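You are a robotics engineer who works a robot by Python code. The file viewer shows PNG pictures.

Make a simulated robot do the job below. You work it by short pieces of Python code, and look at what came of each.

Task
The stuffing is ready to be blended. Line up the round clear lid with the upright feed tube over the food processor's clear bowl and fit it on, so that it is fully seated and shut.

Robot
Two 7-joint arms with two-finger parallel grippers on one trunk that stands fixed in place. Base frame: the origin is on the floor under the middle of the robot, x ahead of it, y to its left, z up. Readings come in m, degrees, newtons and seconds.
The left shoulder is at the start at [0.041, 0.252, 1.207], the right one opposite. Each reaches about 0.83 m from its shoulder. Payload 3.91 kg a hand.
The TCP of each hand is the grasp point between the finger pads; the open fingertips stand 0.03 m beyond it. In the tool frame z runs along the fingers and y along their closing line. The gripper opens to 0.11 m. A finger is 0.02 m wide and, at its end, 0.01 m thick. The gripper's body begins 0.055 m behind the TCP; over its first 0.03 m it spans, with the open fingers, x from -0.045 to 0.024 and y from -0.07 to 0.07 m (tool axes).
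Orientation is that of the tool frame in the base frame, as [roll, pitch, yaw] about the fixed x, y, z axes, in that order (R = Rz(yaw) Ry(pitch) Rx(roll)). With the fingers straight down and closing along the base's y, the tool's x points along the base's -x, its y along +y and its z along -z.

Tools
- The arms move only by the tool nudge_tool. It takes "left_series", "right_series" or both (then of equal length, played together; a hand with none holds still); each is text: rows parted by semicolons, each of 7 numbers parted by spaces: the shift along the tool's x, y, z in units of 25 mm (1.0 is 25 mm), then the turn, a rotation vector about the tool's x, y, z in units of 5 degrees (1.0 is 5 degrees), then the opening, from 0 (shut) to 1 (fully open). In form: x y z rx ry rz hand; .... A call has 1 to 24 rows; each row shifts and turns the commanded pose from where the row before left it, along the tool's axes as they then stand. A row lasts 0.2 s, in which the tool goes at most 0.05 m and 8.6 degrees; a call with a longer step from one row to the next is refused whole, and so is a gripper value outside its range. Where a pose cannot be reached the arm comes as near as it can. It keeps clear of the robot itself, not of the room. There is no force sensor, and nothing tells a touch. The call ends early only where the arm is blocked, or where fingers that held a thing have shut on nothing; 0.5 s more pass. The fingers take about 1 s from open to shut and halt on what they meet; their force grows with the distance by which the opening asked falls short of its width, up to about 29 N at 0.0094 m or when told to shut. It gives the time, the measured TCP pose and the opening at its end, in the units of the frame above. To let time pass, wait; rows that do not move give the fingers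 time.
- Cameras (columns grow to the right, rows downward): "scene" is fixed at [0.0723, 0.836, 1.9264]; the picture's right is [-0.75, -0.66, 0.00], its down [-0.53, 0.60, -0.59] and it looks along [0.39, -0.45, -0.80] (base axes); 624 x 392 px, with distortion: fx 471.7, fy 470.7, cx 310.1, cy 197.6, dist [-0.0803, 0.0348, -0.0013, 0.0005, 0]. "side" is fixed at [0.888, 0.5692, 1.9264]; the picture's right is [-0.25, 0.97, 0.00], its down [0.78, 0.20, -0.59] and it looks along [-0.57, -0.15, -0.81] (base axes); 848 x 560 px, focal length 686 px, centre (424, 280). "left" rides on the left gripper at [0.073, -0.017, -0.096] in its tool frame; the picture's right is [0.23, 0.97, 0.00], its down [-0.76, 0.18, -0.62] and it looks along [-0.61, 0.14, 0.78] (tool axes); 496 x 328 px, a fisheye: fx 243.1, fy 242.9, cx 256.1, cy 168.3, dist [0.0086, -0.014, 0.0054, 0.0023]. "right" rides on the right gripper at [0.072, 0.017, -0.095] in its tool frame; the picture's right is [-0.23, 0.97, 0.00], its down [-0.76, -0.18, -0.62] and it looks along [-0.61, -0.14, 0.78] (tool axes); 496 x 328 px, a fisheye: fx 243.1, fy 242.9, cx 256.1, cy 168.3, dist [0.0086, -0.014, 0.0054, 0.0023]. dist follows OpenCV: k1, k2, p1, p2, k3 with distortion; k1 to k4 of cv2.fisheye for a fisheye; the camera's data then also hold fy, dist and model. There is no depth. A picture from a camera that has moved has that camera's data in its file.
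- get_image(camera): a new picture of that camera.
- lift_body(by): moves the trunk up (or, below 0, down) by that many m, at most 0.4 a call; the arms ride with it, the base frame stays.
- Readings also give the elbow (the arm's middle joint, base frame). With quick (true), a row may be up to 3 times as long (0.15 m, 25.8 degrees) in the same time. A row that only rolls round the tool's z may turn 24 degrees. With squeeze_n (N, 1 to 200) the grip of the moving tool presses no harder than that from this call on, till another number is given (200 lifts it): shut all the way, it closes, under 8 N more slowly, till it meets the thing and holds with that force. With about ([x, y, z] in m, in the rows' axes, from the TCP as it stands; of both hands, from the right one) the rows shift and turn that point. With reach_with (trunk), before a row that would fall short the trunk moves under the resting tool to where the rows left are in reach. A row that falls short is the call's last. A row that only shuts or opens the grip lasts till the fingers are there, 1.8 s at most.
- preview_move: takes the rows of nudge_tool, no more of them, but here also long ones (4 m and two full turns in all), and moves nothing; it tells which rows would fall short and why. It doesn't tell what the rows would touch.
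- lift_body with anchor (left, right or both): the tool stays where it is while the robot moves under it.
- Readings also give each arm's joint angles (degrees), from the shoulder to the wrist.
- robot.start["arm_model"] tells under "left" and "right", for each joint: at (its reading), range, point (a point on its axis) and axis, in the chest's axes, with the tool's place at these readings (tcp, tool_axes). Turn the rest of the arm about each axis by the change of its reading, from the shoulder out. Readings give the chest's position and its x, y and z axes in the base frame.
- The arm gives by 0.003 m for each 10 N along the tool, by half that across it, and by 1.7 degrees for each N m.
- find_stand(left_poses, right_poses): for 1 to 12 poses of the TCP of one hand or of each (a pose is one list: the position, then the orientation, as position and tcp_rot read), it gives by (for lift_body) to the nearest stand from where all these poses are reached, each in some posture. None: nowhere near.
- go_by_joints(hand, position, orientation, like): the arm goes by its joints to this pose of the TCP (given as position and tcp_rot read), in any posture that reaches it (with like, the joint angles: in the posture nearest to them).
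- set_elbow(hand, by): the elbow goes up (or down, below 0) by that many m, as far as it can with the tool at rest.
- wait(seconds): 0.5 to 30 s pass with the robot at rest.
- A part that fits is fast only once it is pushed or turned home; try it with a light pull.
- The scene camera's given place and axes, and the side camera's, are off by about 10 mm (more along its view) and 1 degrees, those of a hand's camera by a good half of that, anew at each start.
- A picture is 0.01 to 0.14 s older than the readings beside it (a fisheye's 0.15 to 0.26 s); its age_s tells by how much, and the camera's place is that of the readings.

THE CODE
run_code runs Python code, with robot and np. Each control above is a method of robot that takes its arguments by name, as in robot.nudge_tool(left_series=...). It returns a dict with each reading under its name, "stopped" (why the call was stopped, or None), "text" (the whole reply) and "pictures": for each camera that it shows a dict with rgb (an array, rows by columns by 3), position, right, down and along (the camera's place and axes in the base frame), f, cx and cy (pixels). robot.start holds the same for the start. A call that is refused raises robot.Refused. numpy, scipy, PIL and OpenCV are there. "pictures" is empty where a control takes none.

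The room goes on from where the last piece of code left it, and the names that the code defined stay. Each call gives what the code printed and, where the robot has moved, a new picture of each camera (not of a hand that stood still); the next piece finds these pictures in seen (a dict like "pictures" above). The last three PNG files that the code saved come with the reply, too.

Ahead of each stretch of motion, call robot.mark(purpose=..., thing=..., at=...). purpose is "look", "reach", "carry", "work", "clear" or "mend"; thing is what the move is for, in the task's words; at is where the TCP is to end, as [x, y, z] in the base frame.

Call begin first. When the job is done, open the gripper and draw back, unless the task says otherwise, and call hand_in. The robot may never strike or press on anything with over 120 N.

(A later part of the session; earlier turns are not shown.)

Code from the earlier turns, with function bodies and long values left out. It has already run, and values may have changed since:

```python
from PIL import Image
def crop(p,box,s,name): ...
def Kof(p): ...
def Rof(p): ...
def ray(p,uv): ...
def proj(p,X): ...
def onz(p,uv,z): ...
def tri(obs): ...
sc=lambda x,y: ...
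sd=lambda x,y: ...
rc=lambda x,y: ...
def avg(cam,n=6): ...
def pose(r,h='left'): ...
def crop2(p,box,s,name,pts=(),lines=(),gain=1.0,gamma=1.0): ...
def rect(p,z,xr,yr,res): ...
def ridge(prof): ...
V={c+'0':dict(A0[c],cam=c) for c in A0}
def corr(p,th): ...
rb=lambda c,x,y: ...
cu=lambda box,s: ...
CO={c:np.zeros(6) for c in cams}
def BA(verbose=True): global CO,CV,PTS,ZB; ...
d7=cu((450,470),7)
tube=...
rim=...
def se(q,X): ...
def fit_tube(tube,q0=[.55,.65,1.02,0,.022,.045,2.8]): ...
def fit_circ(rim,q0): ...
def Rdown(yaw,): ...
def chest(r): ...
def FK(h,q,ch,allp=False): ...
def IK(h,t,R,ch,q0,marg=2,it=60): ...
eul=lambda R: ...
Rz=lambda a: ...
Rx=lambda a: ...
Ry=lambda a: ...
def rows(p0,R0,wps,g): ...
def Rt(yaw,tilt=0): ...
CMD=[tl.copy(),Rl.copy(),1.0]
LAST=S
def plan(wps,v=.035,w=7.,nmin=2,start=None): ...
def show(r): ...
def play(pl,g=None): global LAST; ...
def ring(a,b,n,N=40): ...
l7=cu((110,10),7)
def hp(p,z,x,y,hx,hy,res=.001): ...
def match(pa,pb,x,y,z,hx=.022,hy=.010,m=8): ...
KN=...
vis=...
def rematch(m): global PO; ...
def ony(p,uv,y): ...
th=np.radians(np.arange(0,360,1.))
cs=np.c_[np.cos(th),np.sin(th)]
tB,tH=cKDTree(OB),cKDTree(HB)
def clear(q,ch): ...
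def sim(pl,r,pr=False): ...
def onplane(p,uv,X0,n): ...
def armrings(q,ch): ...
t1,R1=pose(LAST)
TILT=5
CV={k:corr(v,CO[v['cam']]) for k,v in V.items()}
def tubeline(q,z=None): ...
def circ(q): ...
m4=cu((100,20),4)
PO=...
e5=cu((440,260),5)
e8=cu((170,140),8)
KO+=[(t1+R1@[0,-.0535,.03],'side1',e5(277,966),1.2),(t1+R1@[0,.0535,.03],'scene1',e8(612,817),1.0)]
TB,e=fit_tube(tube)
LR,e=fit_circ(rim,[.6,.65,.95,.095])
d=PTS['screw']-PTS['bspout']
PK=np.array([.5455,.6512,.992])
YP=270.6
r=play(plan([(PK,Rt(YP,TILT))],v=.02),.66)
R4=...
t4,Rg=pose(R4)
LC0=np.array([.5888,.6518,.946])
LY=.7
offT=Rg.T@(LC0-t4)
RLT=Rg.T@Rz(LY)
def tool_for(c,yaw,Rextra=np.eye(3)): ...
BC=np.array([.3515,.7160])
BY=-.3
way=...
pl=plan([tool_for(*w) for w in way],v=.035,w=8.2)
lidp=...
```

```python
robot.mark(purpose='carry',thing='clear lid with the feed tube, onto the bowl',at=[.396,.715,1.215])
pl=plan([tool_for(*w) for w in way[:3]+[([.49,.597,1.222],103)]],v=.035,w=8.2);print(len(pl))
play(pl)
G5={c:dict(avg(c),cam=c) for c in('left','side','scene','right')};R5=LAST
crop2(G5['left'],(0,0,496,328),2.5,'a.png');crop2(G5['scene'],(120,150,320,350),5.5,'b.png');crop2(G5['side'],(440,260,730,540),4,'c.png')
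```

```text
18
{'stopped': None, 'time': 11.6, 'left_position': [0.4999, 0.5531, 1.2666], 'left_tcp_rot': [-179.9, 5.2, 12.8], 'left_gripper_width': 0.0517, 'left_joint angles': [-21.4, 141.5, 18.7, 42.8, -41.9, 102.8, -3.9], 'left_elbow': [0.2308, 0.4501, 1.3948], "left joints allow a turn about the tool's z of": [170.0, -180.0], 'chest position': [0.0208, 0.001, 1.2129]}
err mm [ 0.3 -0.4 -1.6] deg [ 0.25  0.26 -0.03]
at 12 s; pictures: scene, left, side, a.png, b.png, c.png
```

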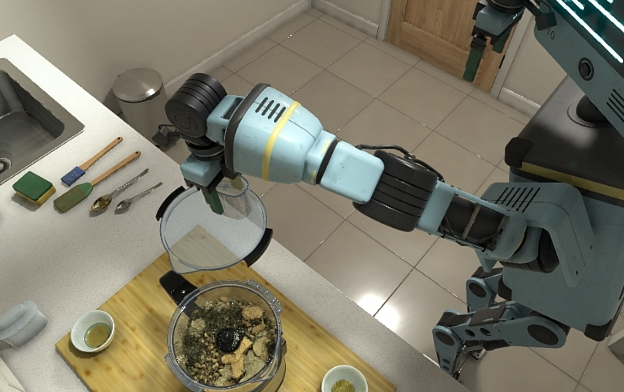

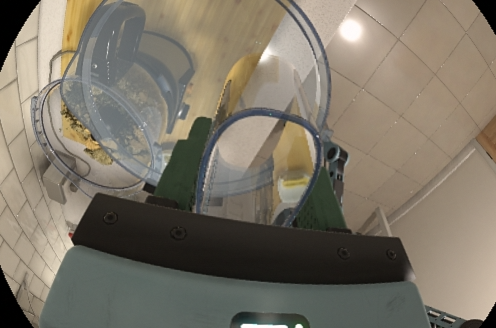

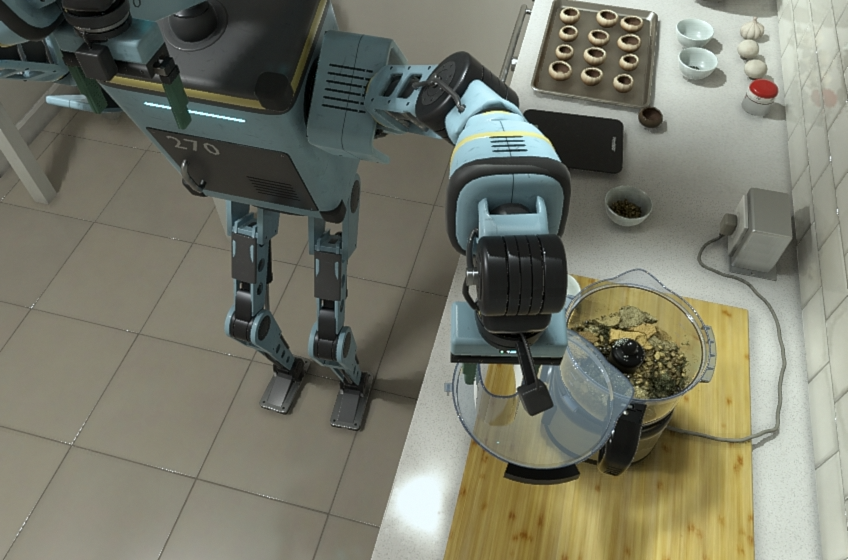

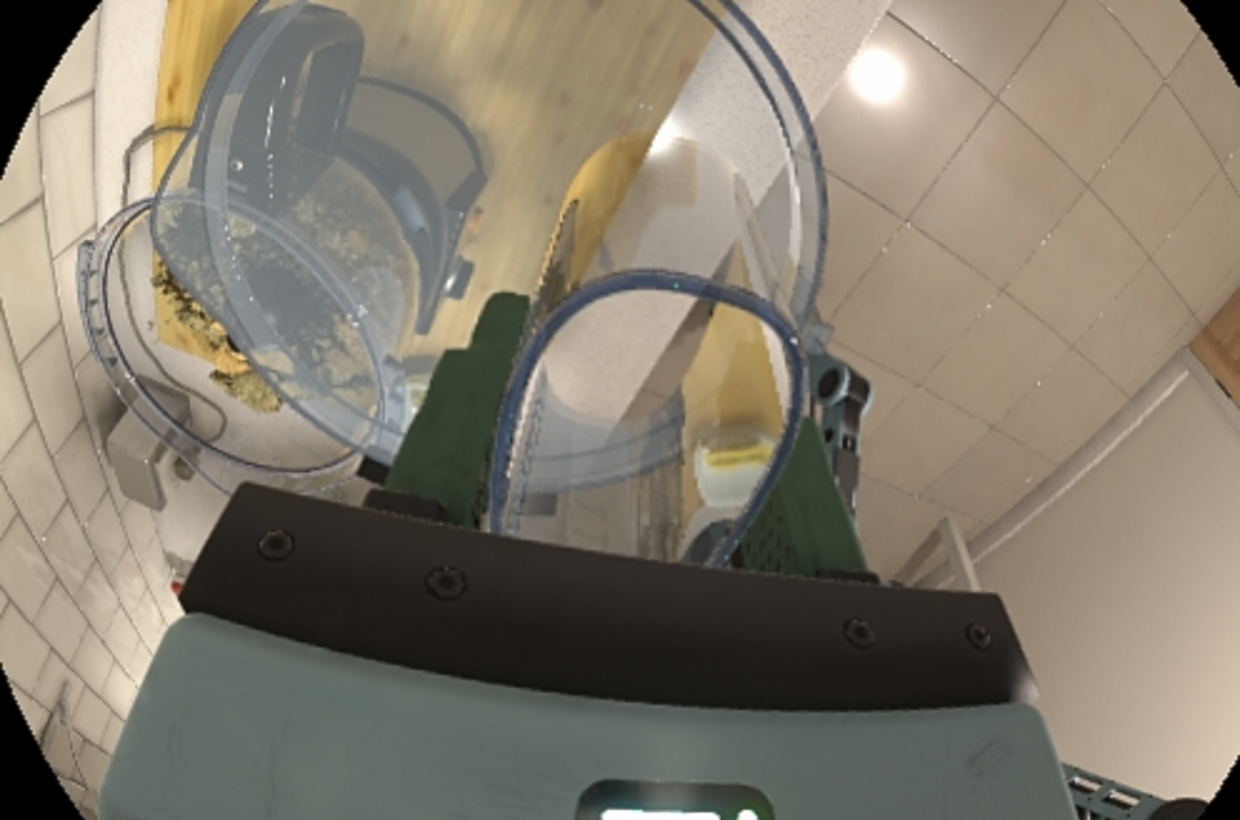

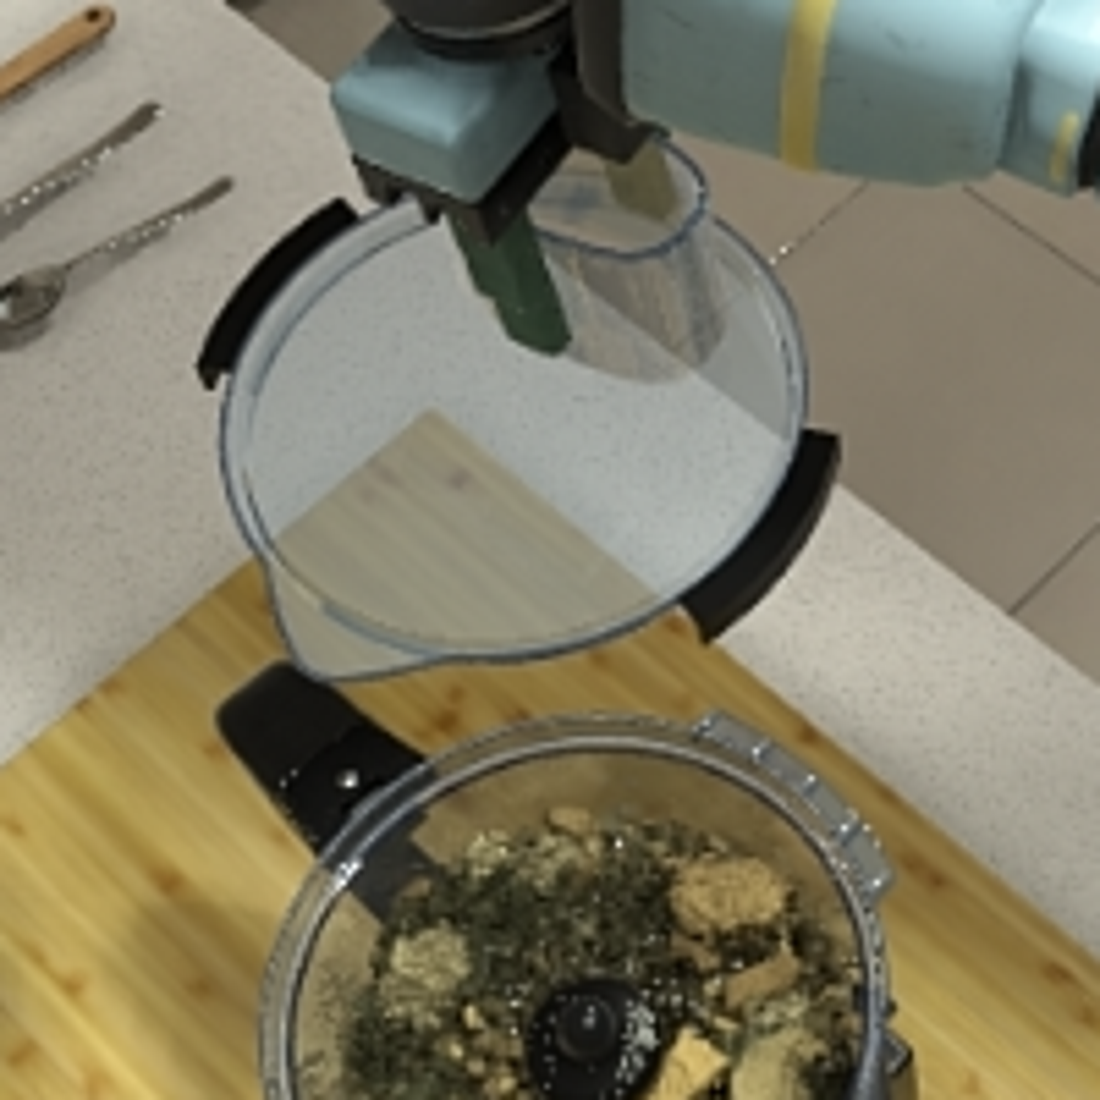

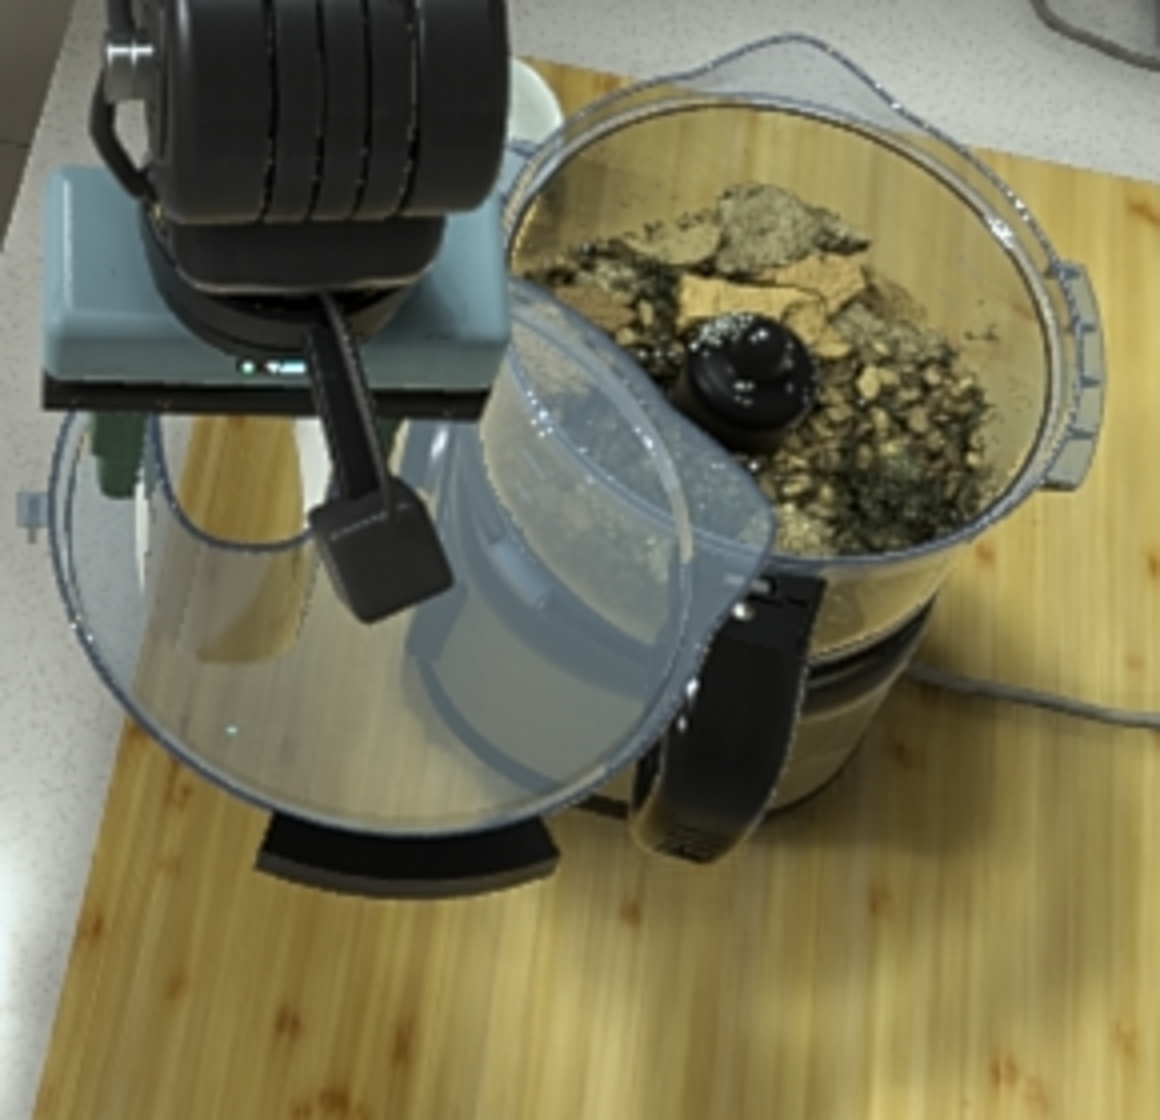

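```python
cv=lambda G:{c:corr(G[c],CO[c]) for c in G}
C5=cv(G5);a5=cu((120,150),5.5);b5=cu((440,260),4);b65=cu((545,262),6.5)
CV['scene5']=C5['scene'];CV['side5']=C5['side'];CV['left5']=C5['left']
lr5={'scene5':[a5(*u) for u in[(222,440),(228,490),(245,535),(226,395),(385,210),(730,224),(770,262),(797,320),(806,380),(803,420),(660,612),(600,640),(540,656),(490,661)]],
'side5':[b5(*u) for u in[(60,442),(52,500),(57,560),(76,625),(115,690),(170,750),(230,792),(330,827),(400,834),(480,830),(570,803),(630,762),(545,291),(600,330)]]}
q,e=fit_circ(lr5,[.49,.6,1.22,.095]);print('lid',q,e)
t5,R5m=pose(R5);print('pred',t5+R5m@offT)
sp=tri([(C5['scene'],a5(314,677)),(C5['side'],b5(773,523))]);print('spout',sp)
tab=onz(C5['side'],[b5(17,509)],q[2])[0];d=sp[0]-tab;print(tab,np.degrees(np.arctan2(d[1],d[0])),eul(R5m@RLT))
br={'side0':[b65(*u) for u in[(230,200),(300,158),(380,122),(850,207),(920,262),(990,342),(1040,425),(1020,765),(960,825),(880,870),(780,898),(680,903),(560,893),(450,860),(350,808),(270,748),(200,668),(150,580)]],
'scene0':[sc(*u) for u in[(700,361),(640,360),(570,370),(500,392),(345,520),(310,585),(288,660),(283,730),(292,790),(965,620),(970,680),(520,1022)]]}
qb,e=fit_circ(br,[.35,.716,1.167,.095]);print('bowl',qb,e)
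bi={'side0':[b65(*u) for u in[(200,280),(270,215),(360,175),(480,157),(600,168),(720,205),(830,270),(920,355),(990,460),(1025,580),(1010,690),(960,775)]],
'scene0':[sc(*u) for u in[(670,398),(580,408),(480,450),(400,522),(335,620),(317,730),(345,840),(420,935),(520,987),(630,1000),(720,978),(780,420),(870,485),(930,580),(945,680)]]}
qi,e=fit_circ(bi,[.35,.716,1.155,.087]);print('inner step',qi,e)
crop2(C5['scene'],(140,170,310,392),5,'a.png',lines=[circ(q),circ(qb)]);crop2(C5['side'],(440,260,730,500),4,'b.png',lines=[circ(q),circ(qb)])
crop2(C5['left'],(20,0,340,220),4,'c.png',lines=[circ(q),circ(qb),circ(qi)],pts=[PTS['screw']])
```

```text
lid [0.4916 0.5991 1.2204 0.0948] 0.0006112210506829805
pred [0.4901 0.5968 1.2206]
spout (array([0.4642, 0.708 , 1.2187]), [array([-0.2,  0.1]), array([-0.3, -0.1])])
[0.5153 0.4971 1.2204] 103.6330165525311 [0.2, -0.3, 102.97]
bowl [0.3514 0.7168 1.1652 0.0946] 0.0007091964255440171
inner step [0.3512 0.7159 1.1547 0.0875] 0.0007346218630562678
at 12 s; pictures: a.png, b.png, c.png
```

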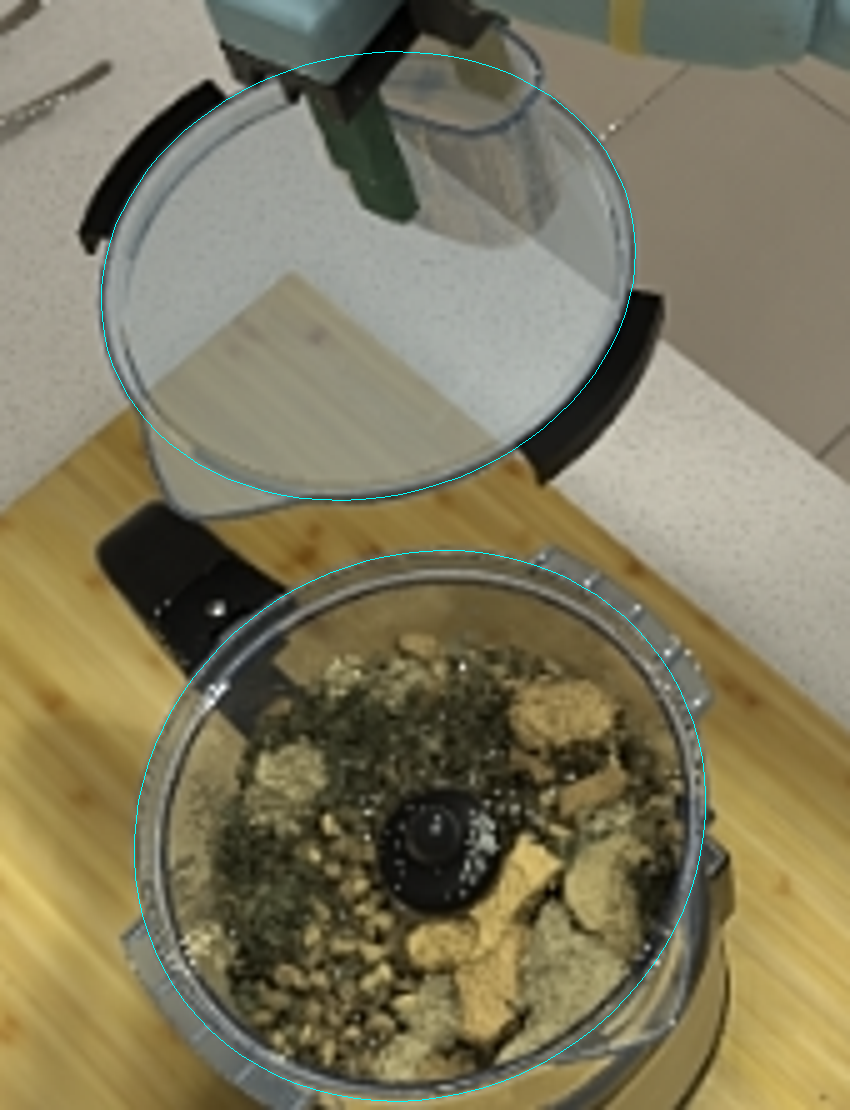

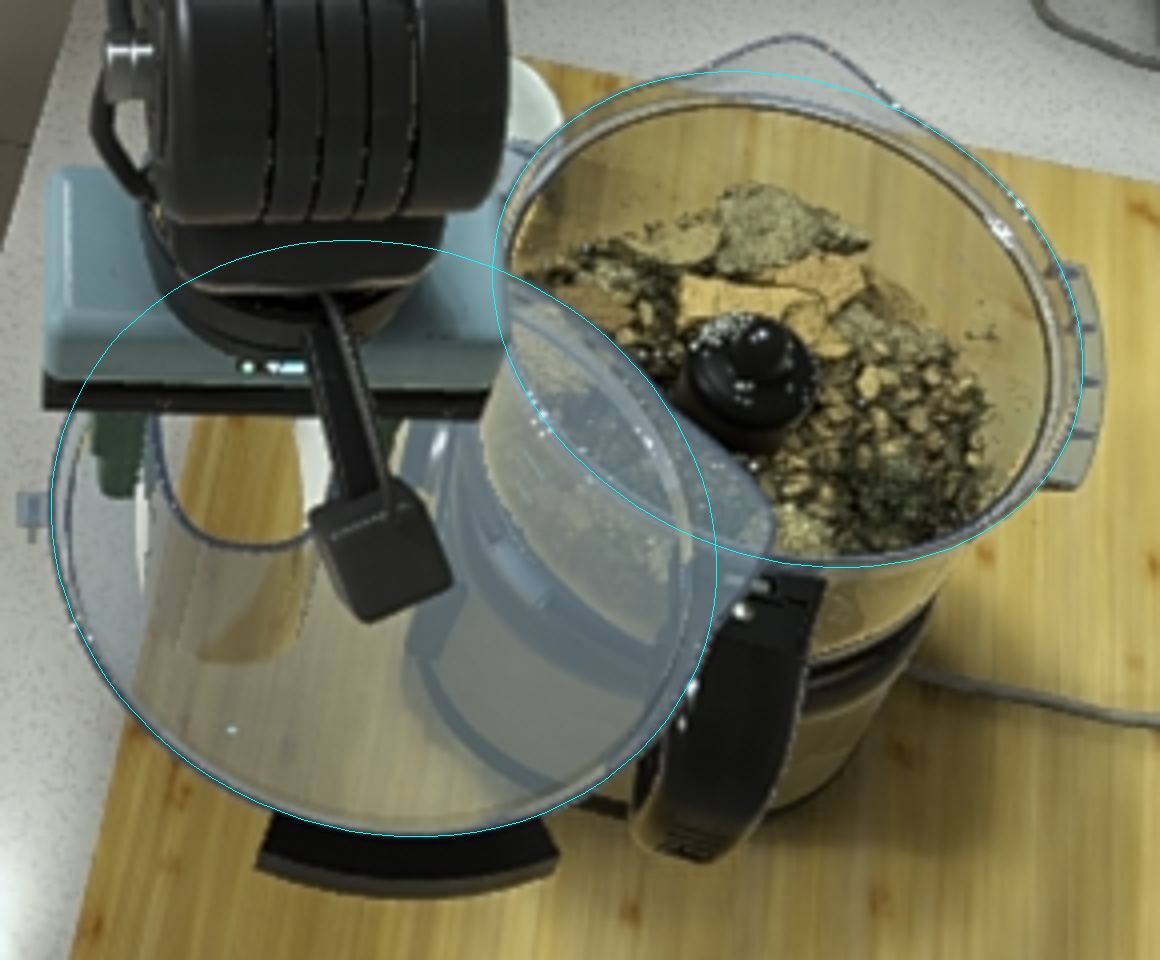

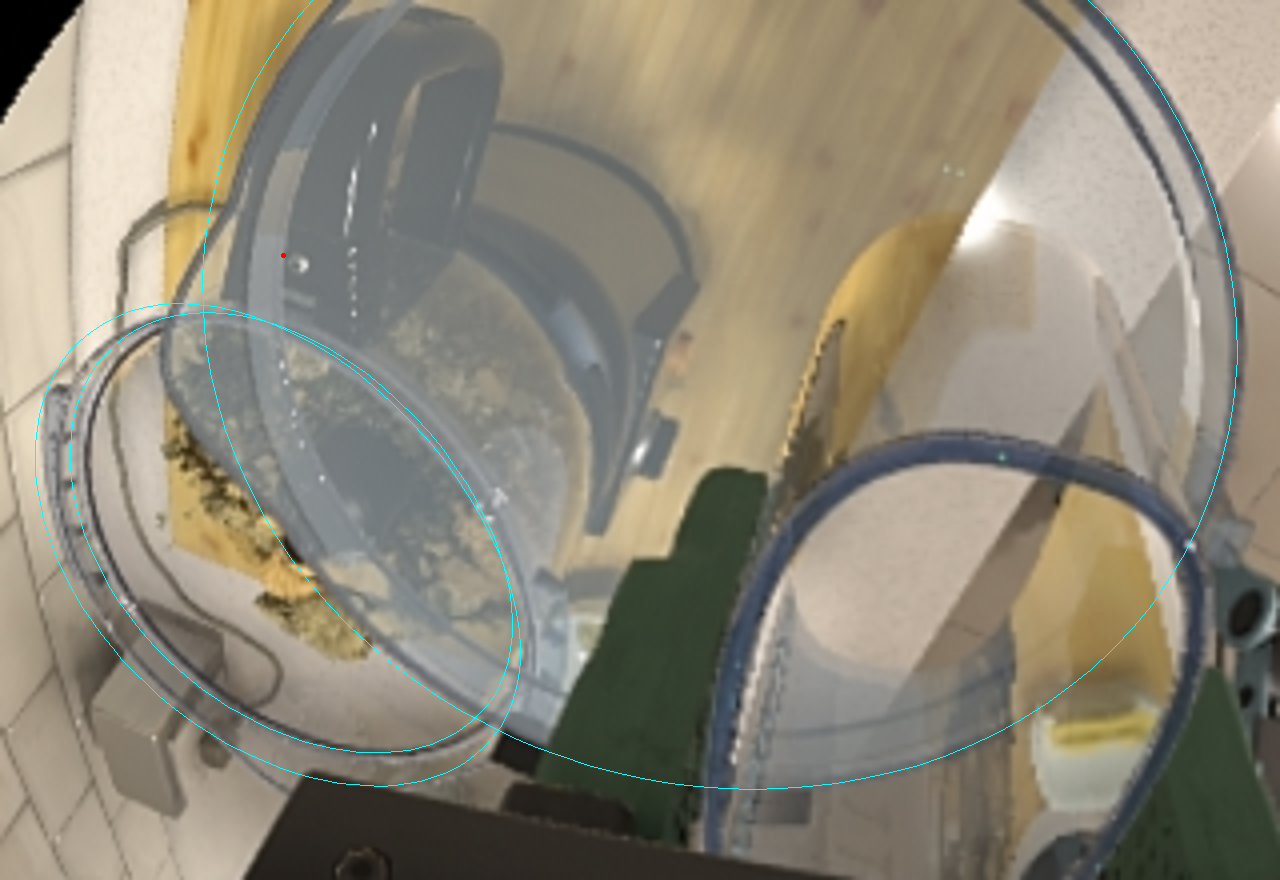

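```python
AIM=np.array([.3500,.7146,1.196]);AY=179.3
pl=plan([tool_for([.405,.67,1.220],153),tool_for(AIM,AY)],v=.035,w=8.2);print(len(pl))
play(pl)
G6={c:dict(avg(c),cam=c) for c in('left','side','scene')};R6=LAST;C6=cv(G6)
t6,R6m=pose(R6);print(t6+R6m@offT,eul(R6m@RLT))
crop2(C6['left'],(20,0,420,240),3.2,'a.png');crop2(C6['scene'],(145,255,305,392),7,'b.png');crop2(C6['side'],(540,250,740,430),6,'c.png')
```

```text
11
{'stopped': None, 'time': 14.2, 'left_position': [0.3952, 0.7139, 1.2409], 'left_tcp_rot': [-180.0, 4.9, 89.0], 'left_gripper_width': 0.0517, 'left_joint angles': [-18.7, 128.5, 3.6, 27.8, -38.4, 103.5, 46.7], 'left_elbow': [0.1895, 0.5089, 1.3554], "left joints allow a turn about the tool's z of": [220.0, -130.0], 'chest position': [0.0207, 0.0011, 1.2129]}
err mm [ 0.7  0.3 -1.3] deg [ 0.1   0.2  -0.12]
[0.3506 0.7151 1.1949] [-0.1, -0.2, 179.18]
at 14 s; pictures: scene, left, side, a.png, b.png, c.png
```

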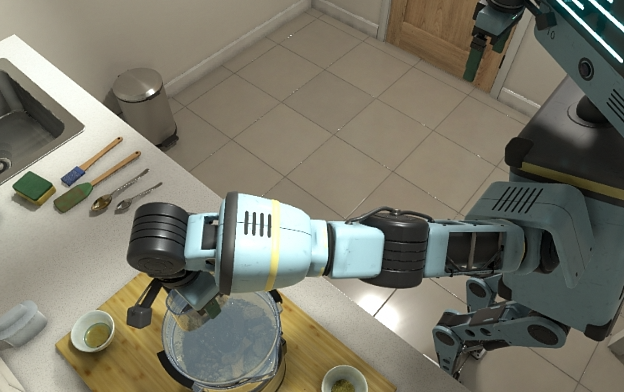

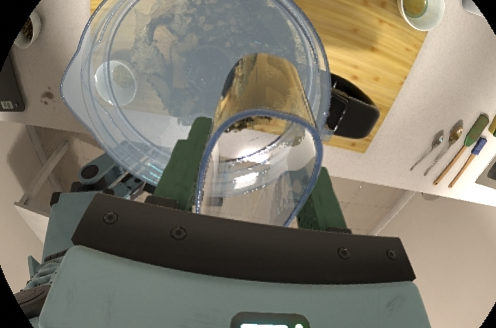

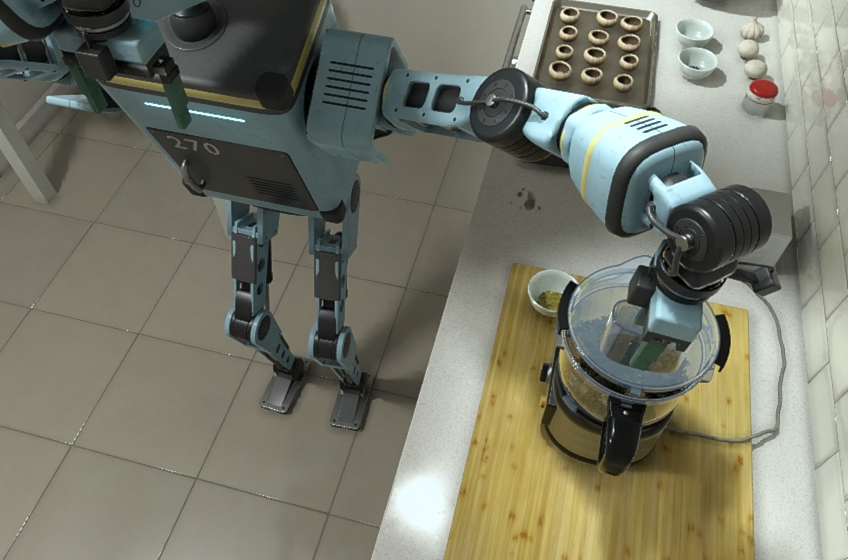

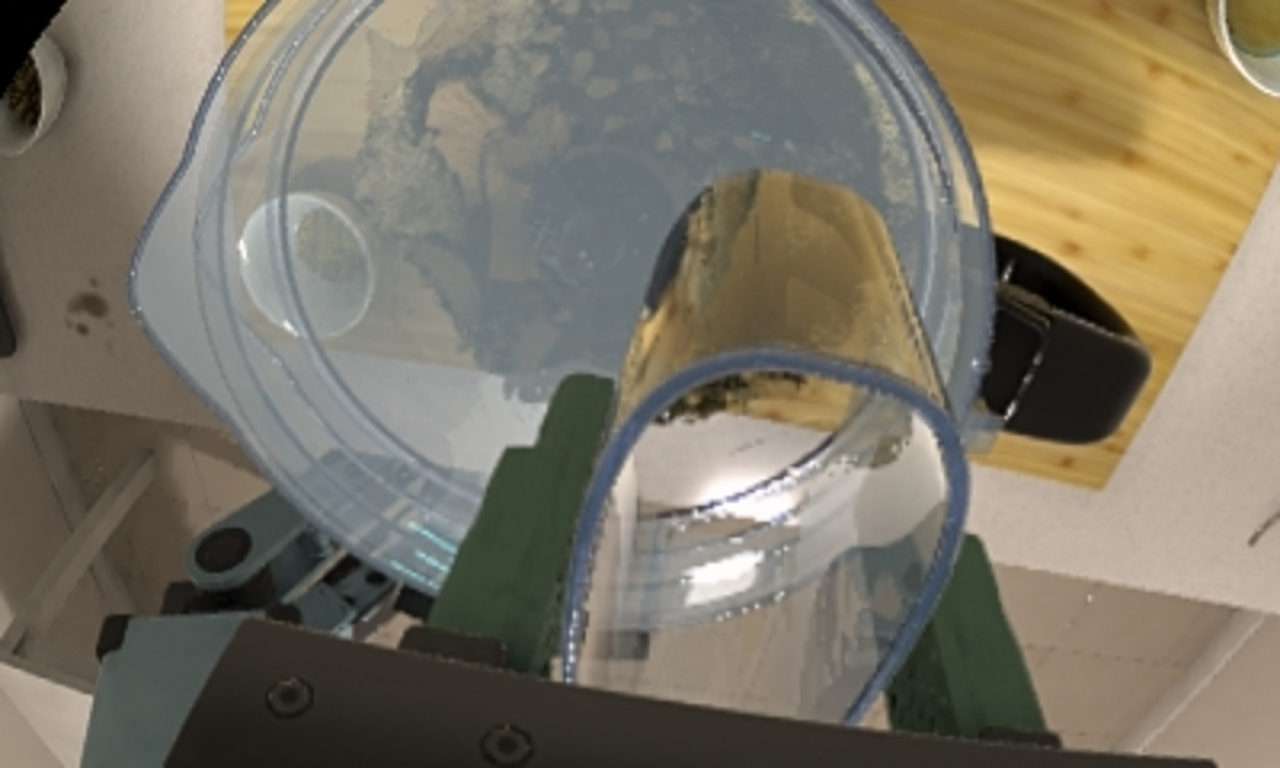

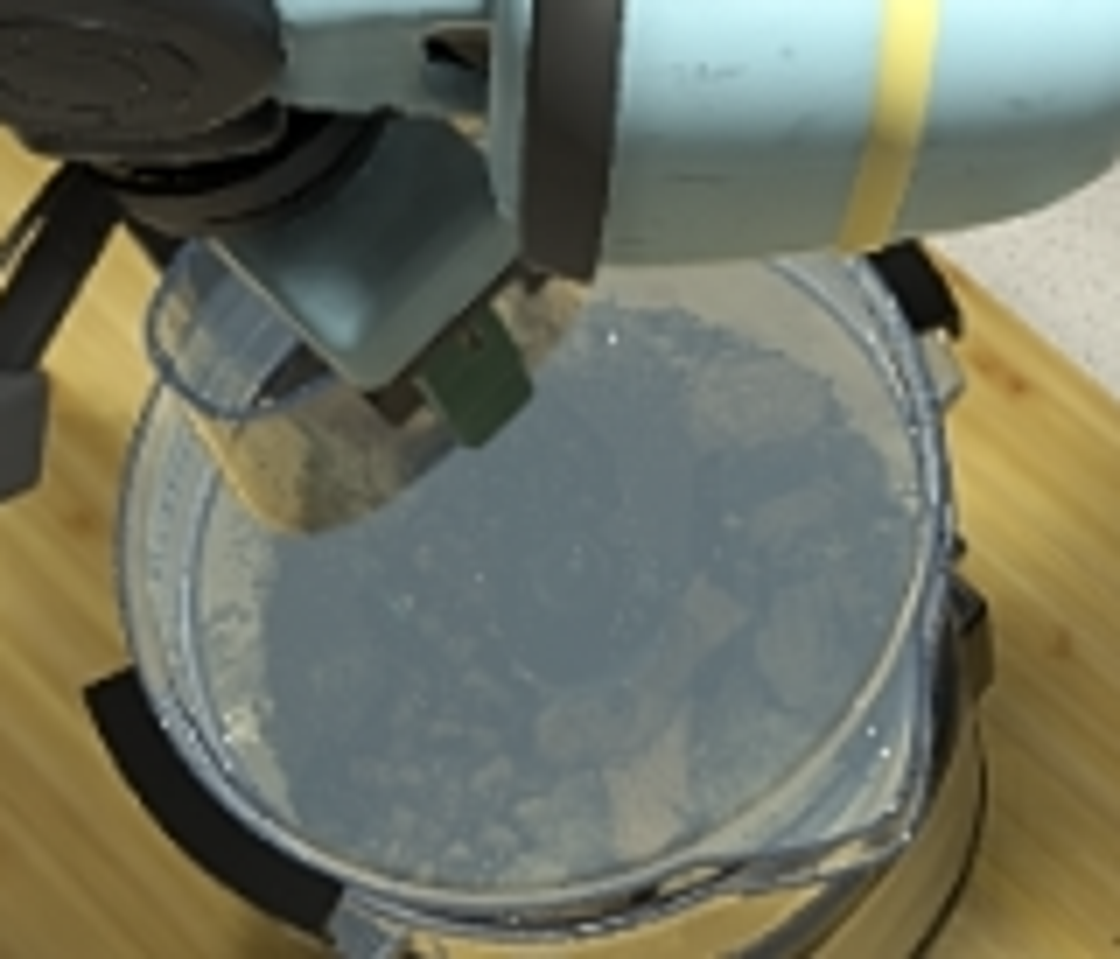

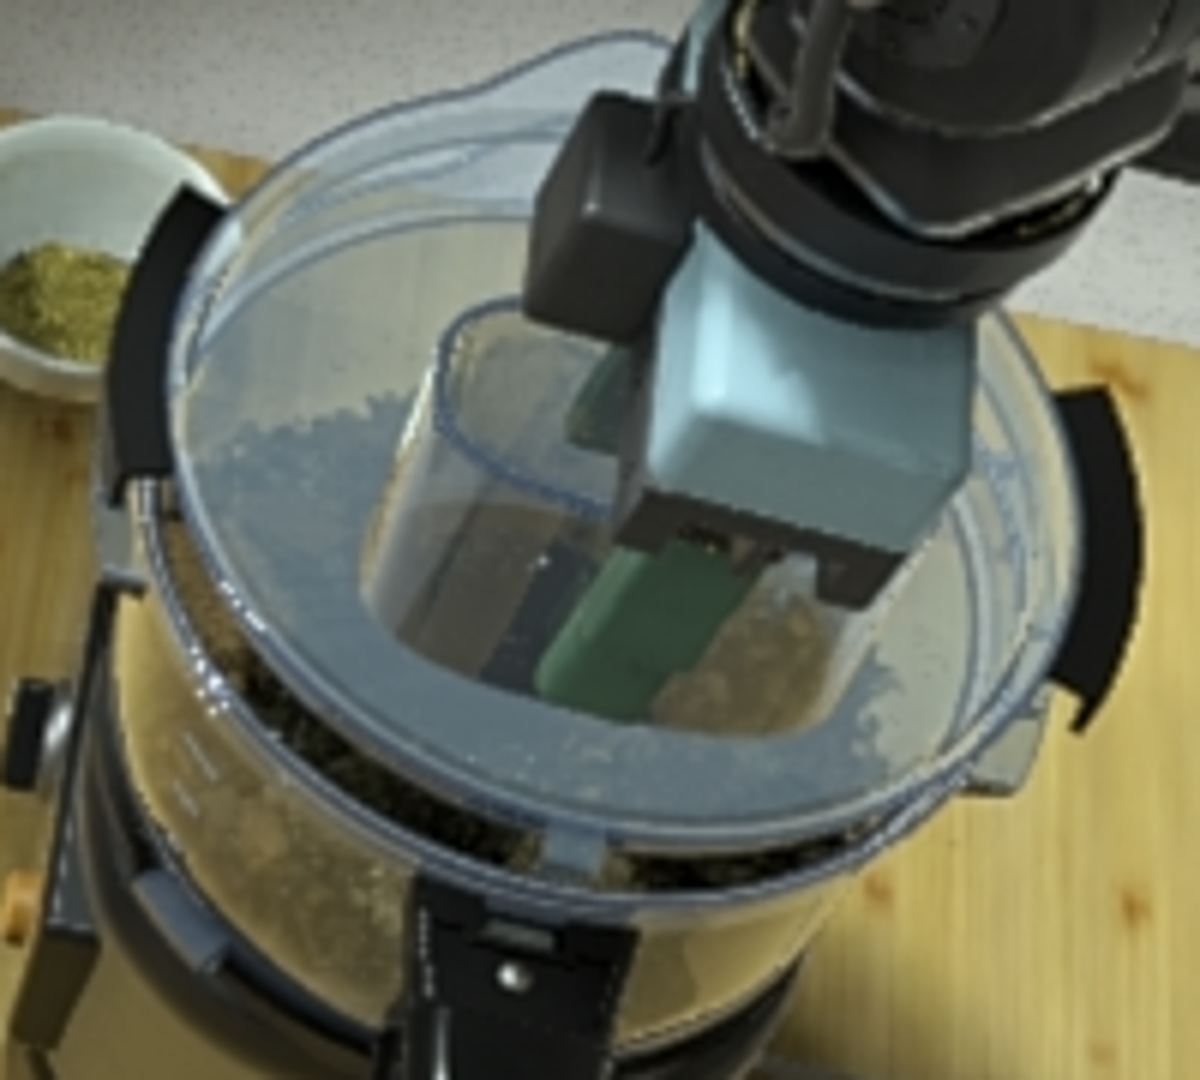

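```python
a7=cu((145,255),7);b6=cu((540,250),6)
CV['scene6']=C6['scene'];CV['side6']=C6['side'];CV['left6']=C6['left']
lr6={'scene6':[a7(*u) for u in[(153,400),(132,460),(120,530),(122,600),(130,655),(890,293),(925,380),(945,470),(420,912),(520,922),(620,905),(200,770),(270,838)]],
'side6':[b6(*u) for u in[(250,190),(300,152),(370,117),(420,100),(1010,320),(1045,380),(1080,500),(1078,600),(1030,700),(960,765),(860,815),(760,836),(660,836),(500,803),(400,755),(310,685),(240,605),(190,515),(172,420),(185,290)]]}
q6,e=fit_circ(lr6,[.35,.716,1.195,.095]);print(q6,e,'bowl',qb)
print('spout',tri([(C6['scene'],a7(910,812)),(C6['side'],b6(640,36))]),PTS['bspout'])
print('tab',onz(C6['side'],[b6(577,828)],q6[2]),'slot',onz(C6['side'],[b6(520,933)],1.158),PTS['screw'])
cl=onz(C6['side'],[b6(*u) for u in[(228,211),(170,477),(1054,395),(1050,678)]],q6[2]);print(cl,cl.mean(0))
print(np.degrees(np.arctan2(*(cl[2]+cl[3]-cl[0]-cl[1])[[1,0]]))-90)
ims=[rect(CV['side0'],qb[2]-.003,(.22,.49),(.59,.85),.0004),rect(C6['side'],q6[2],(.22,.49),(.59,.85),.0004)]
ims2=[rect(CV['scene0'],qb[2]-.003,(.22,.49),(.59,.85),.0004),rect(C6['scene'],q6[2],(.22,.49),(.59,.85),.0004)]
for im in ims+ims2:
    for x in(qb[0]-.041,qb[0],qb[0]+.041):im[int(round((x-.22)/.0004)),::3]=(255,0,0)
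    im[::3,int(round((qb[1]-.59)/.0004))]=(255,0,0)
Image.fromarray(np.vstack([np.hstack(ims),np.hstack(ims2)])).save('a.png')
crop2(C6['side'],(540,250,740,430),6,'b.png',lines=[circ(q6),circ(qb)]);crop2(C6['scene'],(145,255,305,392),7,'c.png',lines=[circ(q6),circ(qb)])
```

```text
[0.3507 0.718  1.1955 0.0946] 0.0007363090564538799 bowl [0.3514 0.7168 1.1652 0.0946]
spout (array([0.2374, 0.7145, 1.1945]), [array([-0.8,  0.5]), array([-0.9, -0.5])]) [0.2404 0.7148 1.1672]
tab [[0.4461 0.7161 1.1955]] slot [[0.4511 0.7142 1.158 ]] [0.4615 0.7134 1.1582]
[[0.3118 0.6307 1.1955]
 [0.3842 0.6273 1.1955]
 [0.3161 0.8073 1.1955]
 [0.3875 0.8068 1.1955]] [0.3499 0.718  1.1955]
-1.2263549931886217
at 14 s; pictures: a.png, b.png, c.png
```

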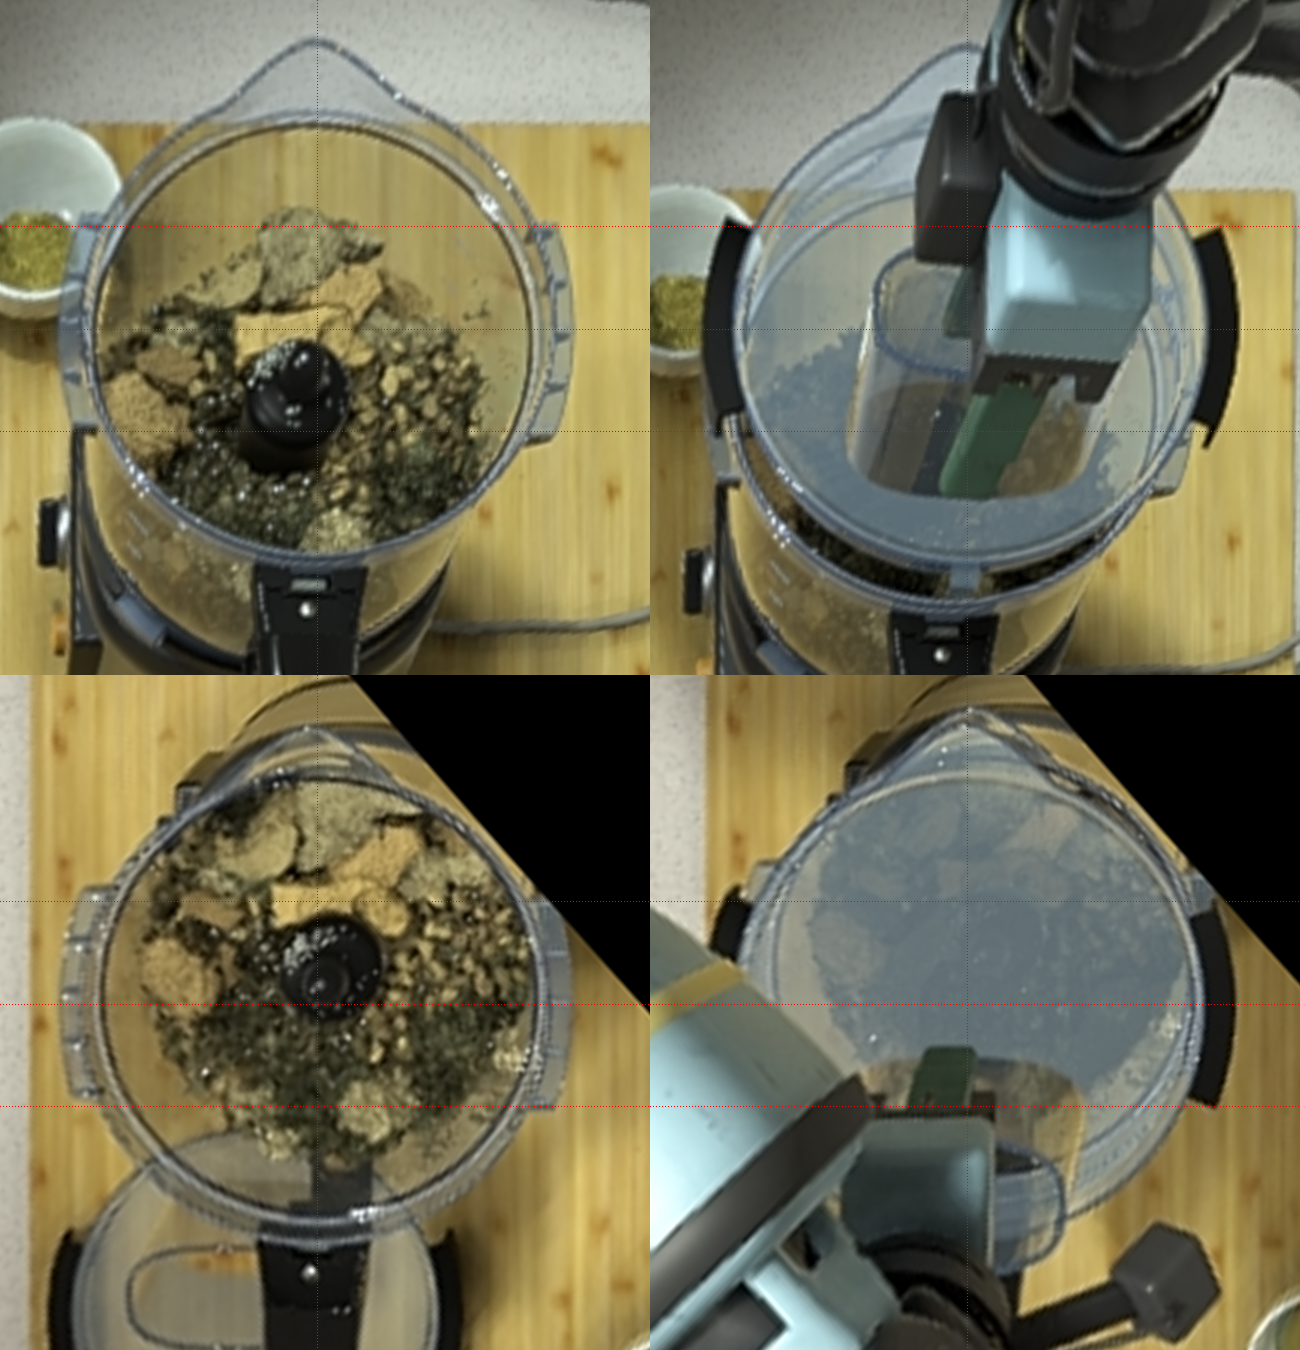

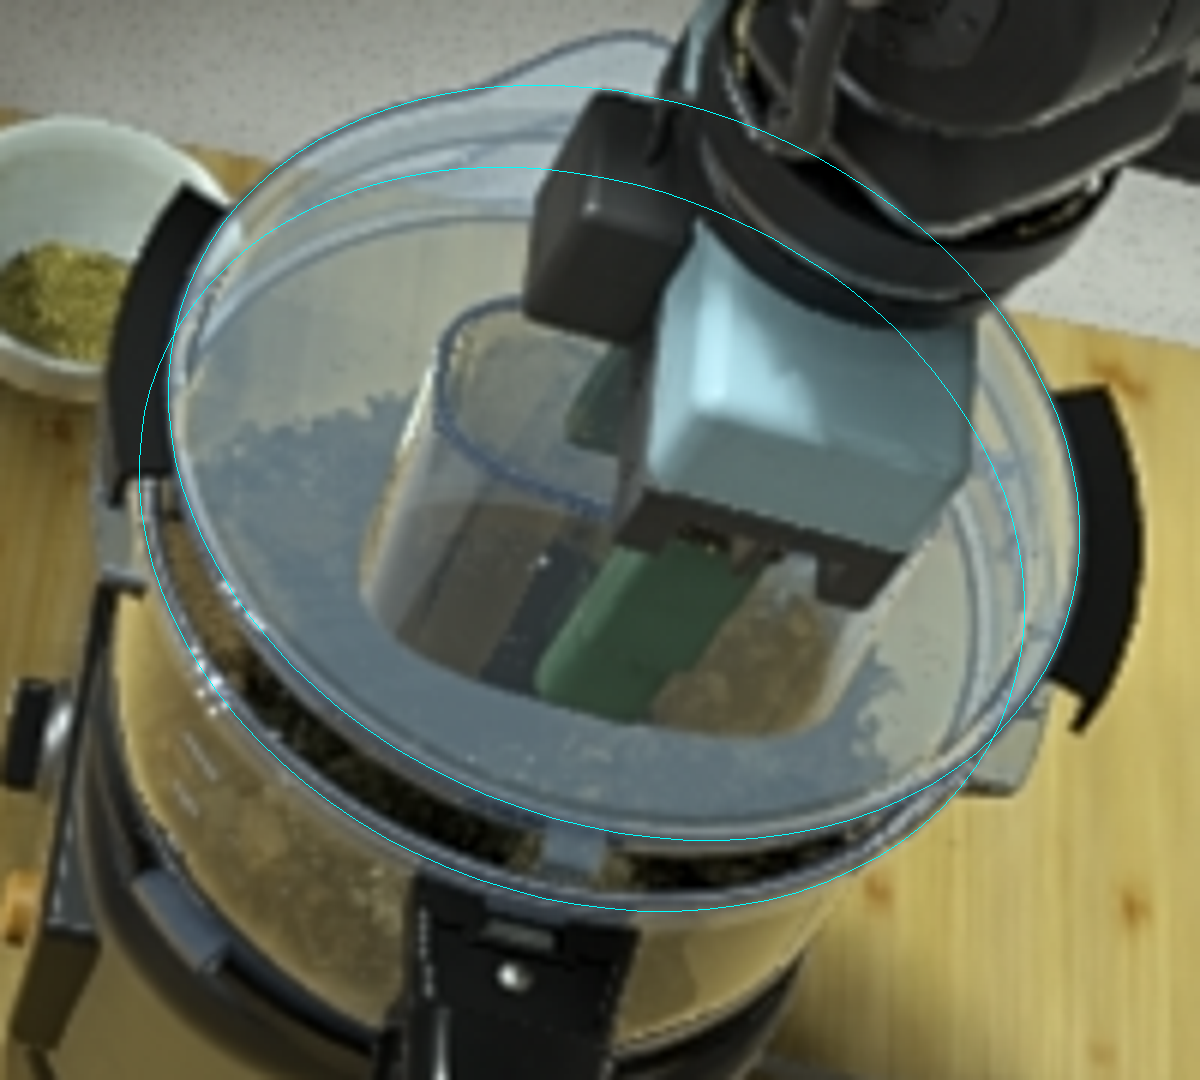

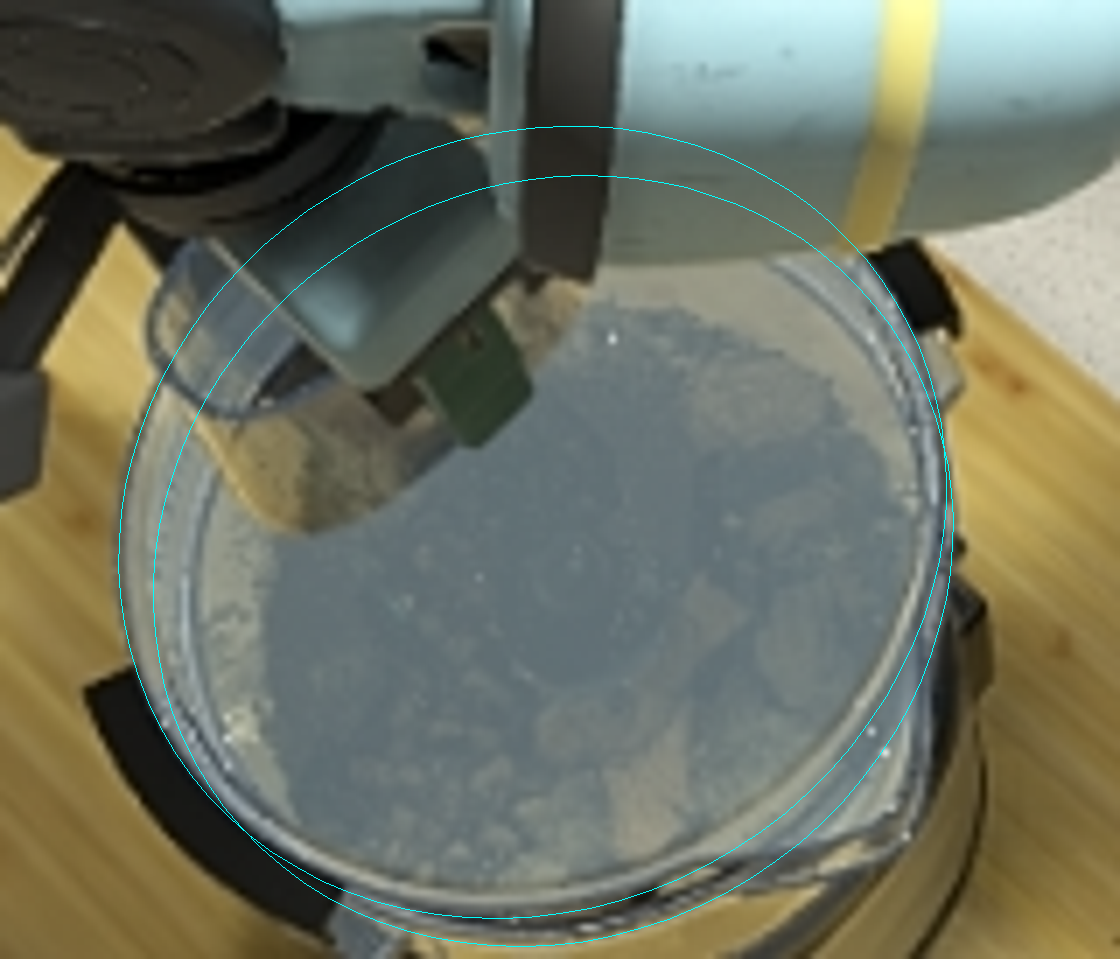

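```python
AIM2=AIM+[.0007,-.0015,0]
pl=[tool_for(AIM2+[0,0,-d],AY) for d in(.005,.012,.018,.023,.026,.028)]
play(pl)
G7={c:dict(avg(c),cam=c) for c in('left','side','scene')};R7=LAST;C7=cv(G7)
t,R=pose(R7);print(t+R@offT,eul(R@RLT))
crop2(C7['left'],(20,0,420,240),3.2,'a.png');crop2(C7['scene'],(145,255,305,392),7,'b.png');crop2(C7['side'],(540,250,740,430),6,'c.png')
```

```text
{'stopped': None, 'time': 15.5, 'left_position': [0.3954, 0.71, 1.2188], 'left_tcp_rot': [-180.0, 3.9, 89.1], 'left_gripper_width': 0.0517, 'left_joint angles': [-13.6, 126.8, 1.1, 37.9, -40.7, 97.3, 50.6], 'left_elbow': [0.1724, 0.5188, 1.3585], "left joints allow a turn about the tool's z of": [230.0, -130.0], 'chest position': [0.0213, -0.0007, 1.2135]}
err mm [ 0.2 -2.1  4.6] deg [ 1.1   0.18 -0.02]
[0.3508 0.7119 1.1728] [-1.1, -0.2, 179.29]
at 23 s; pictures: scene, left, side, a.png, b.png, c.png
```

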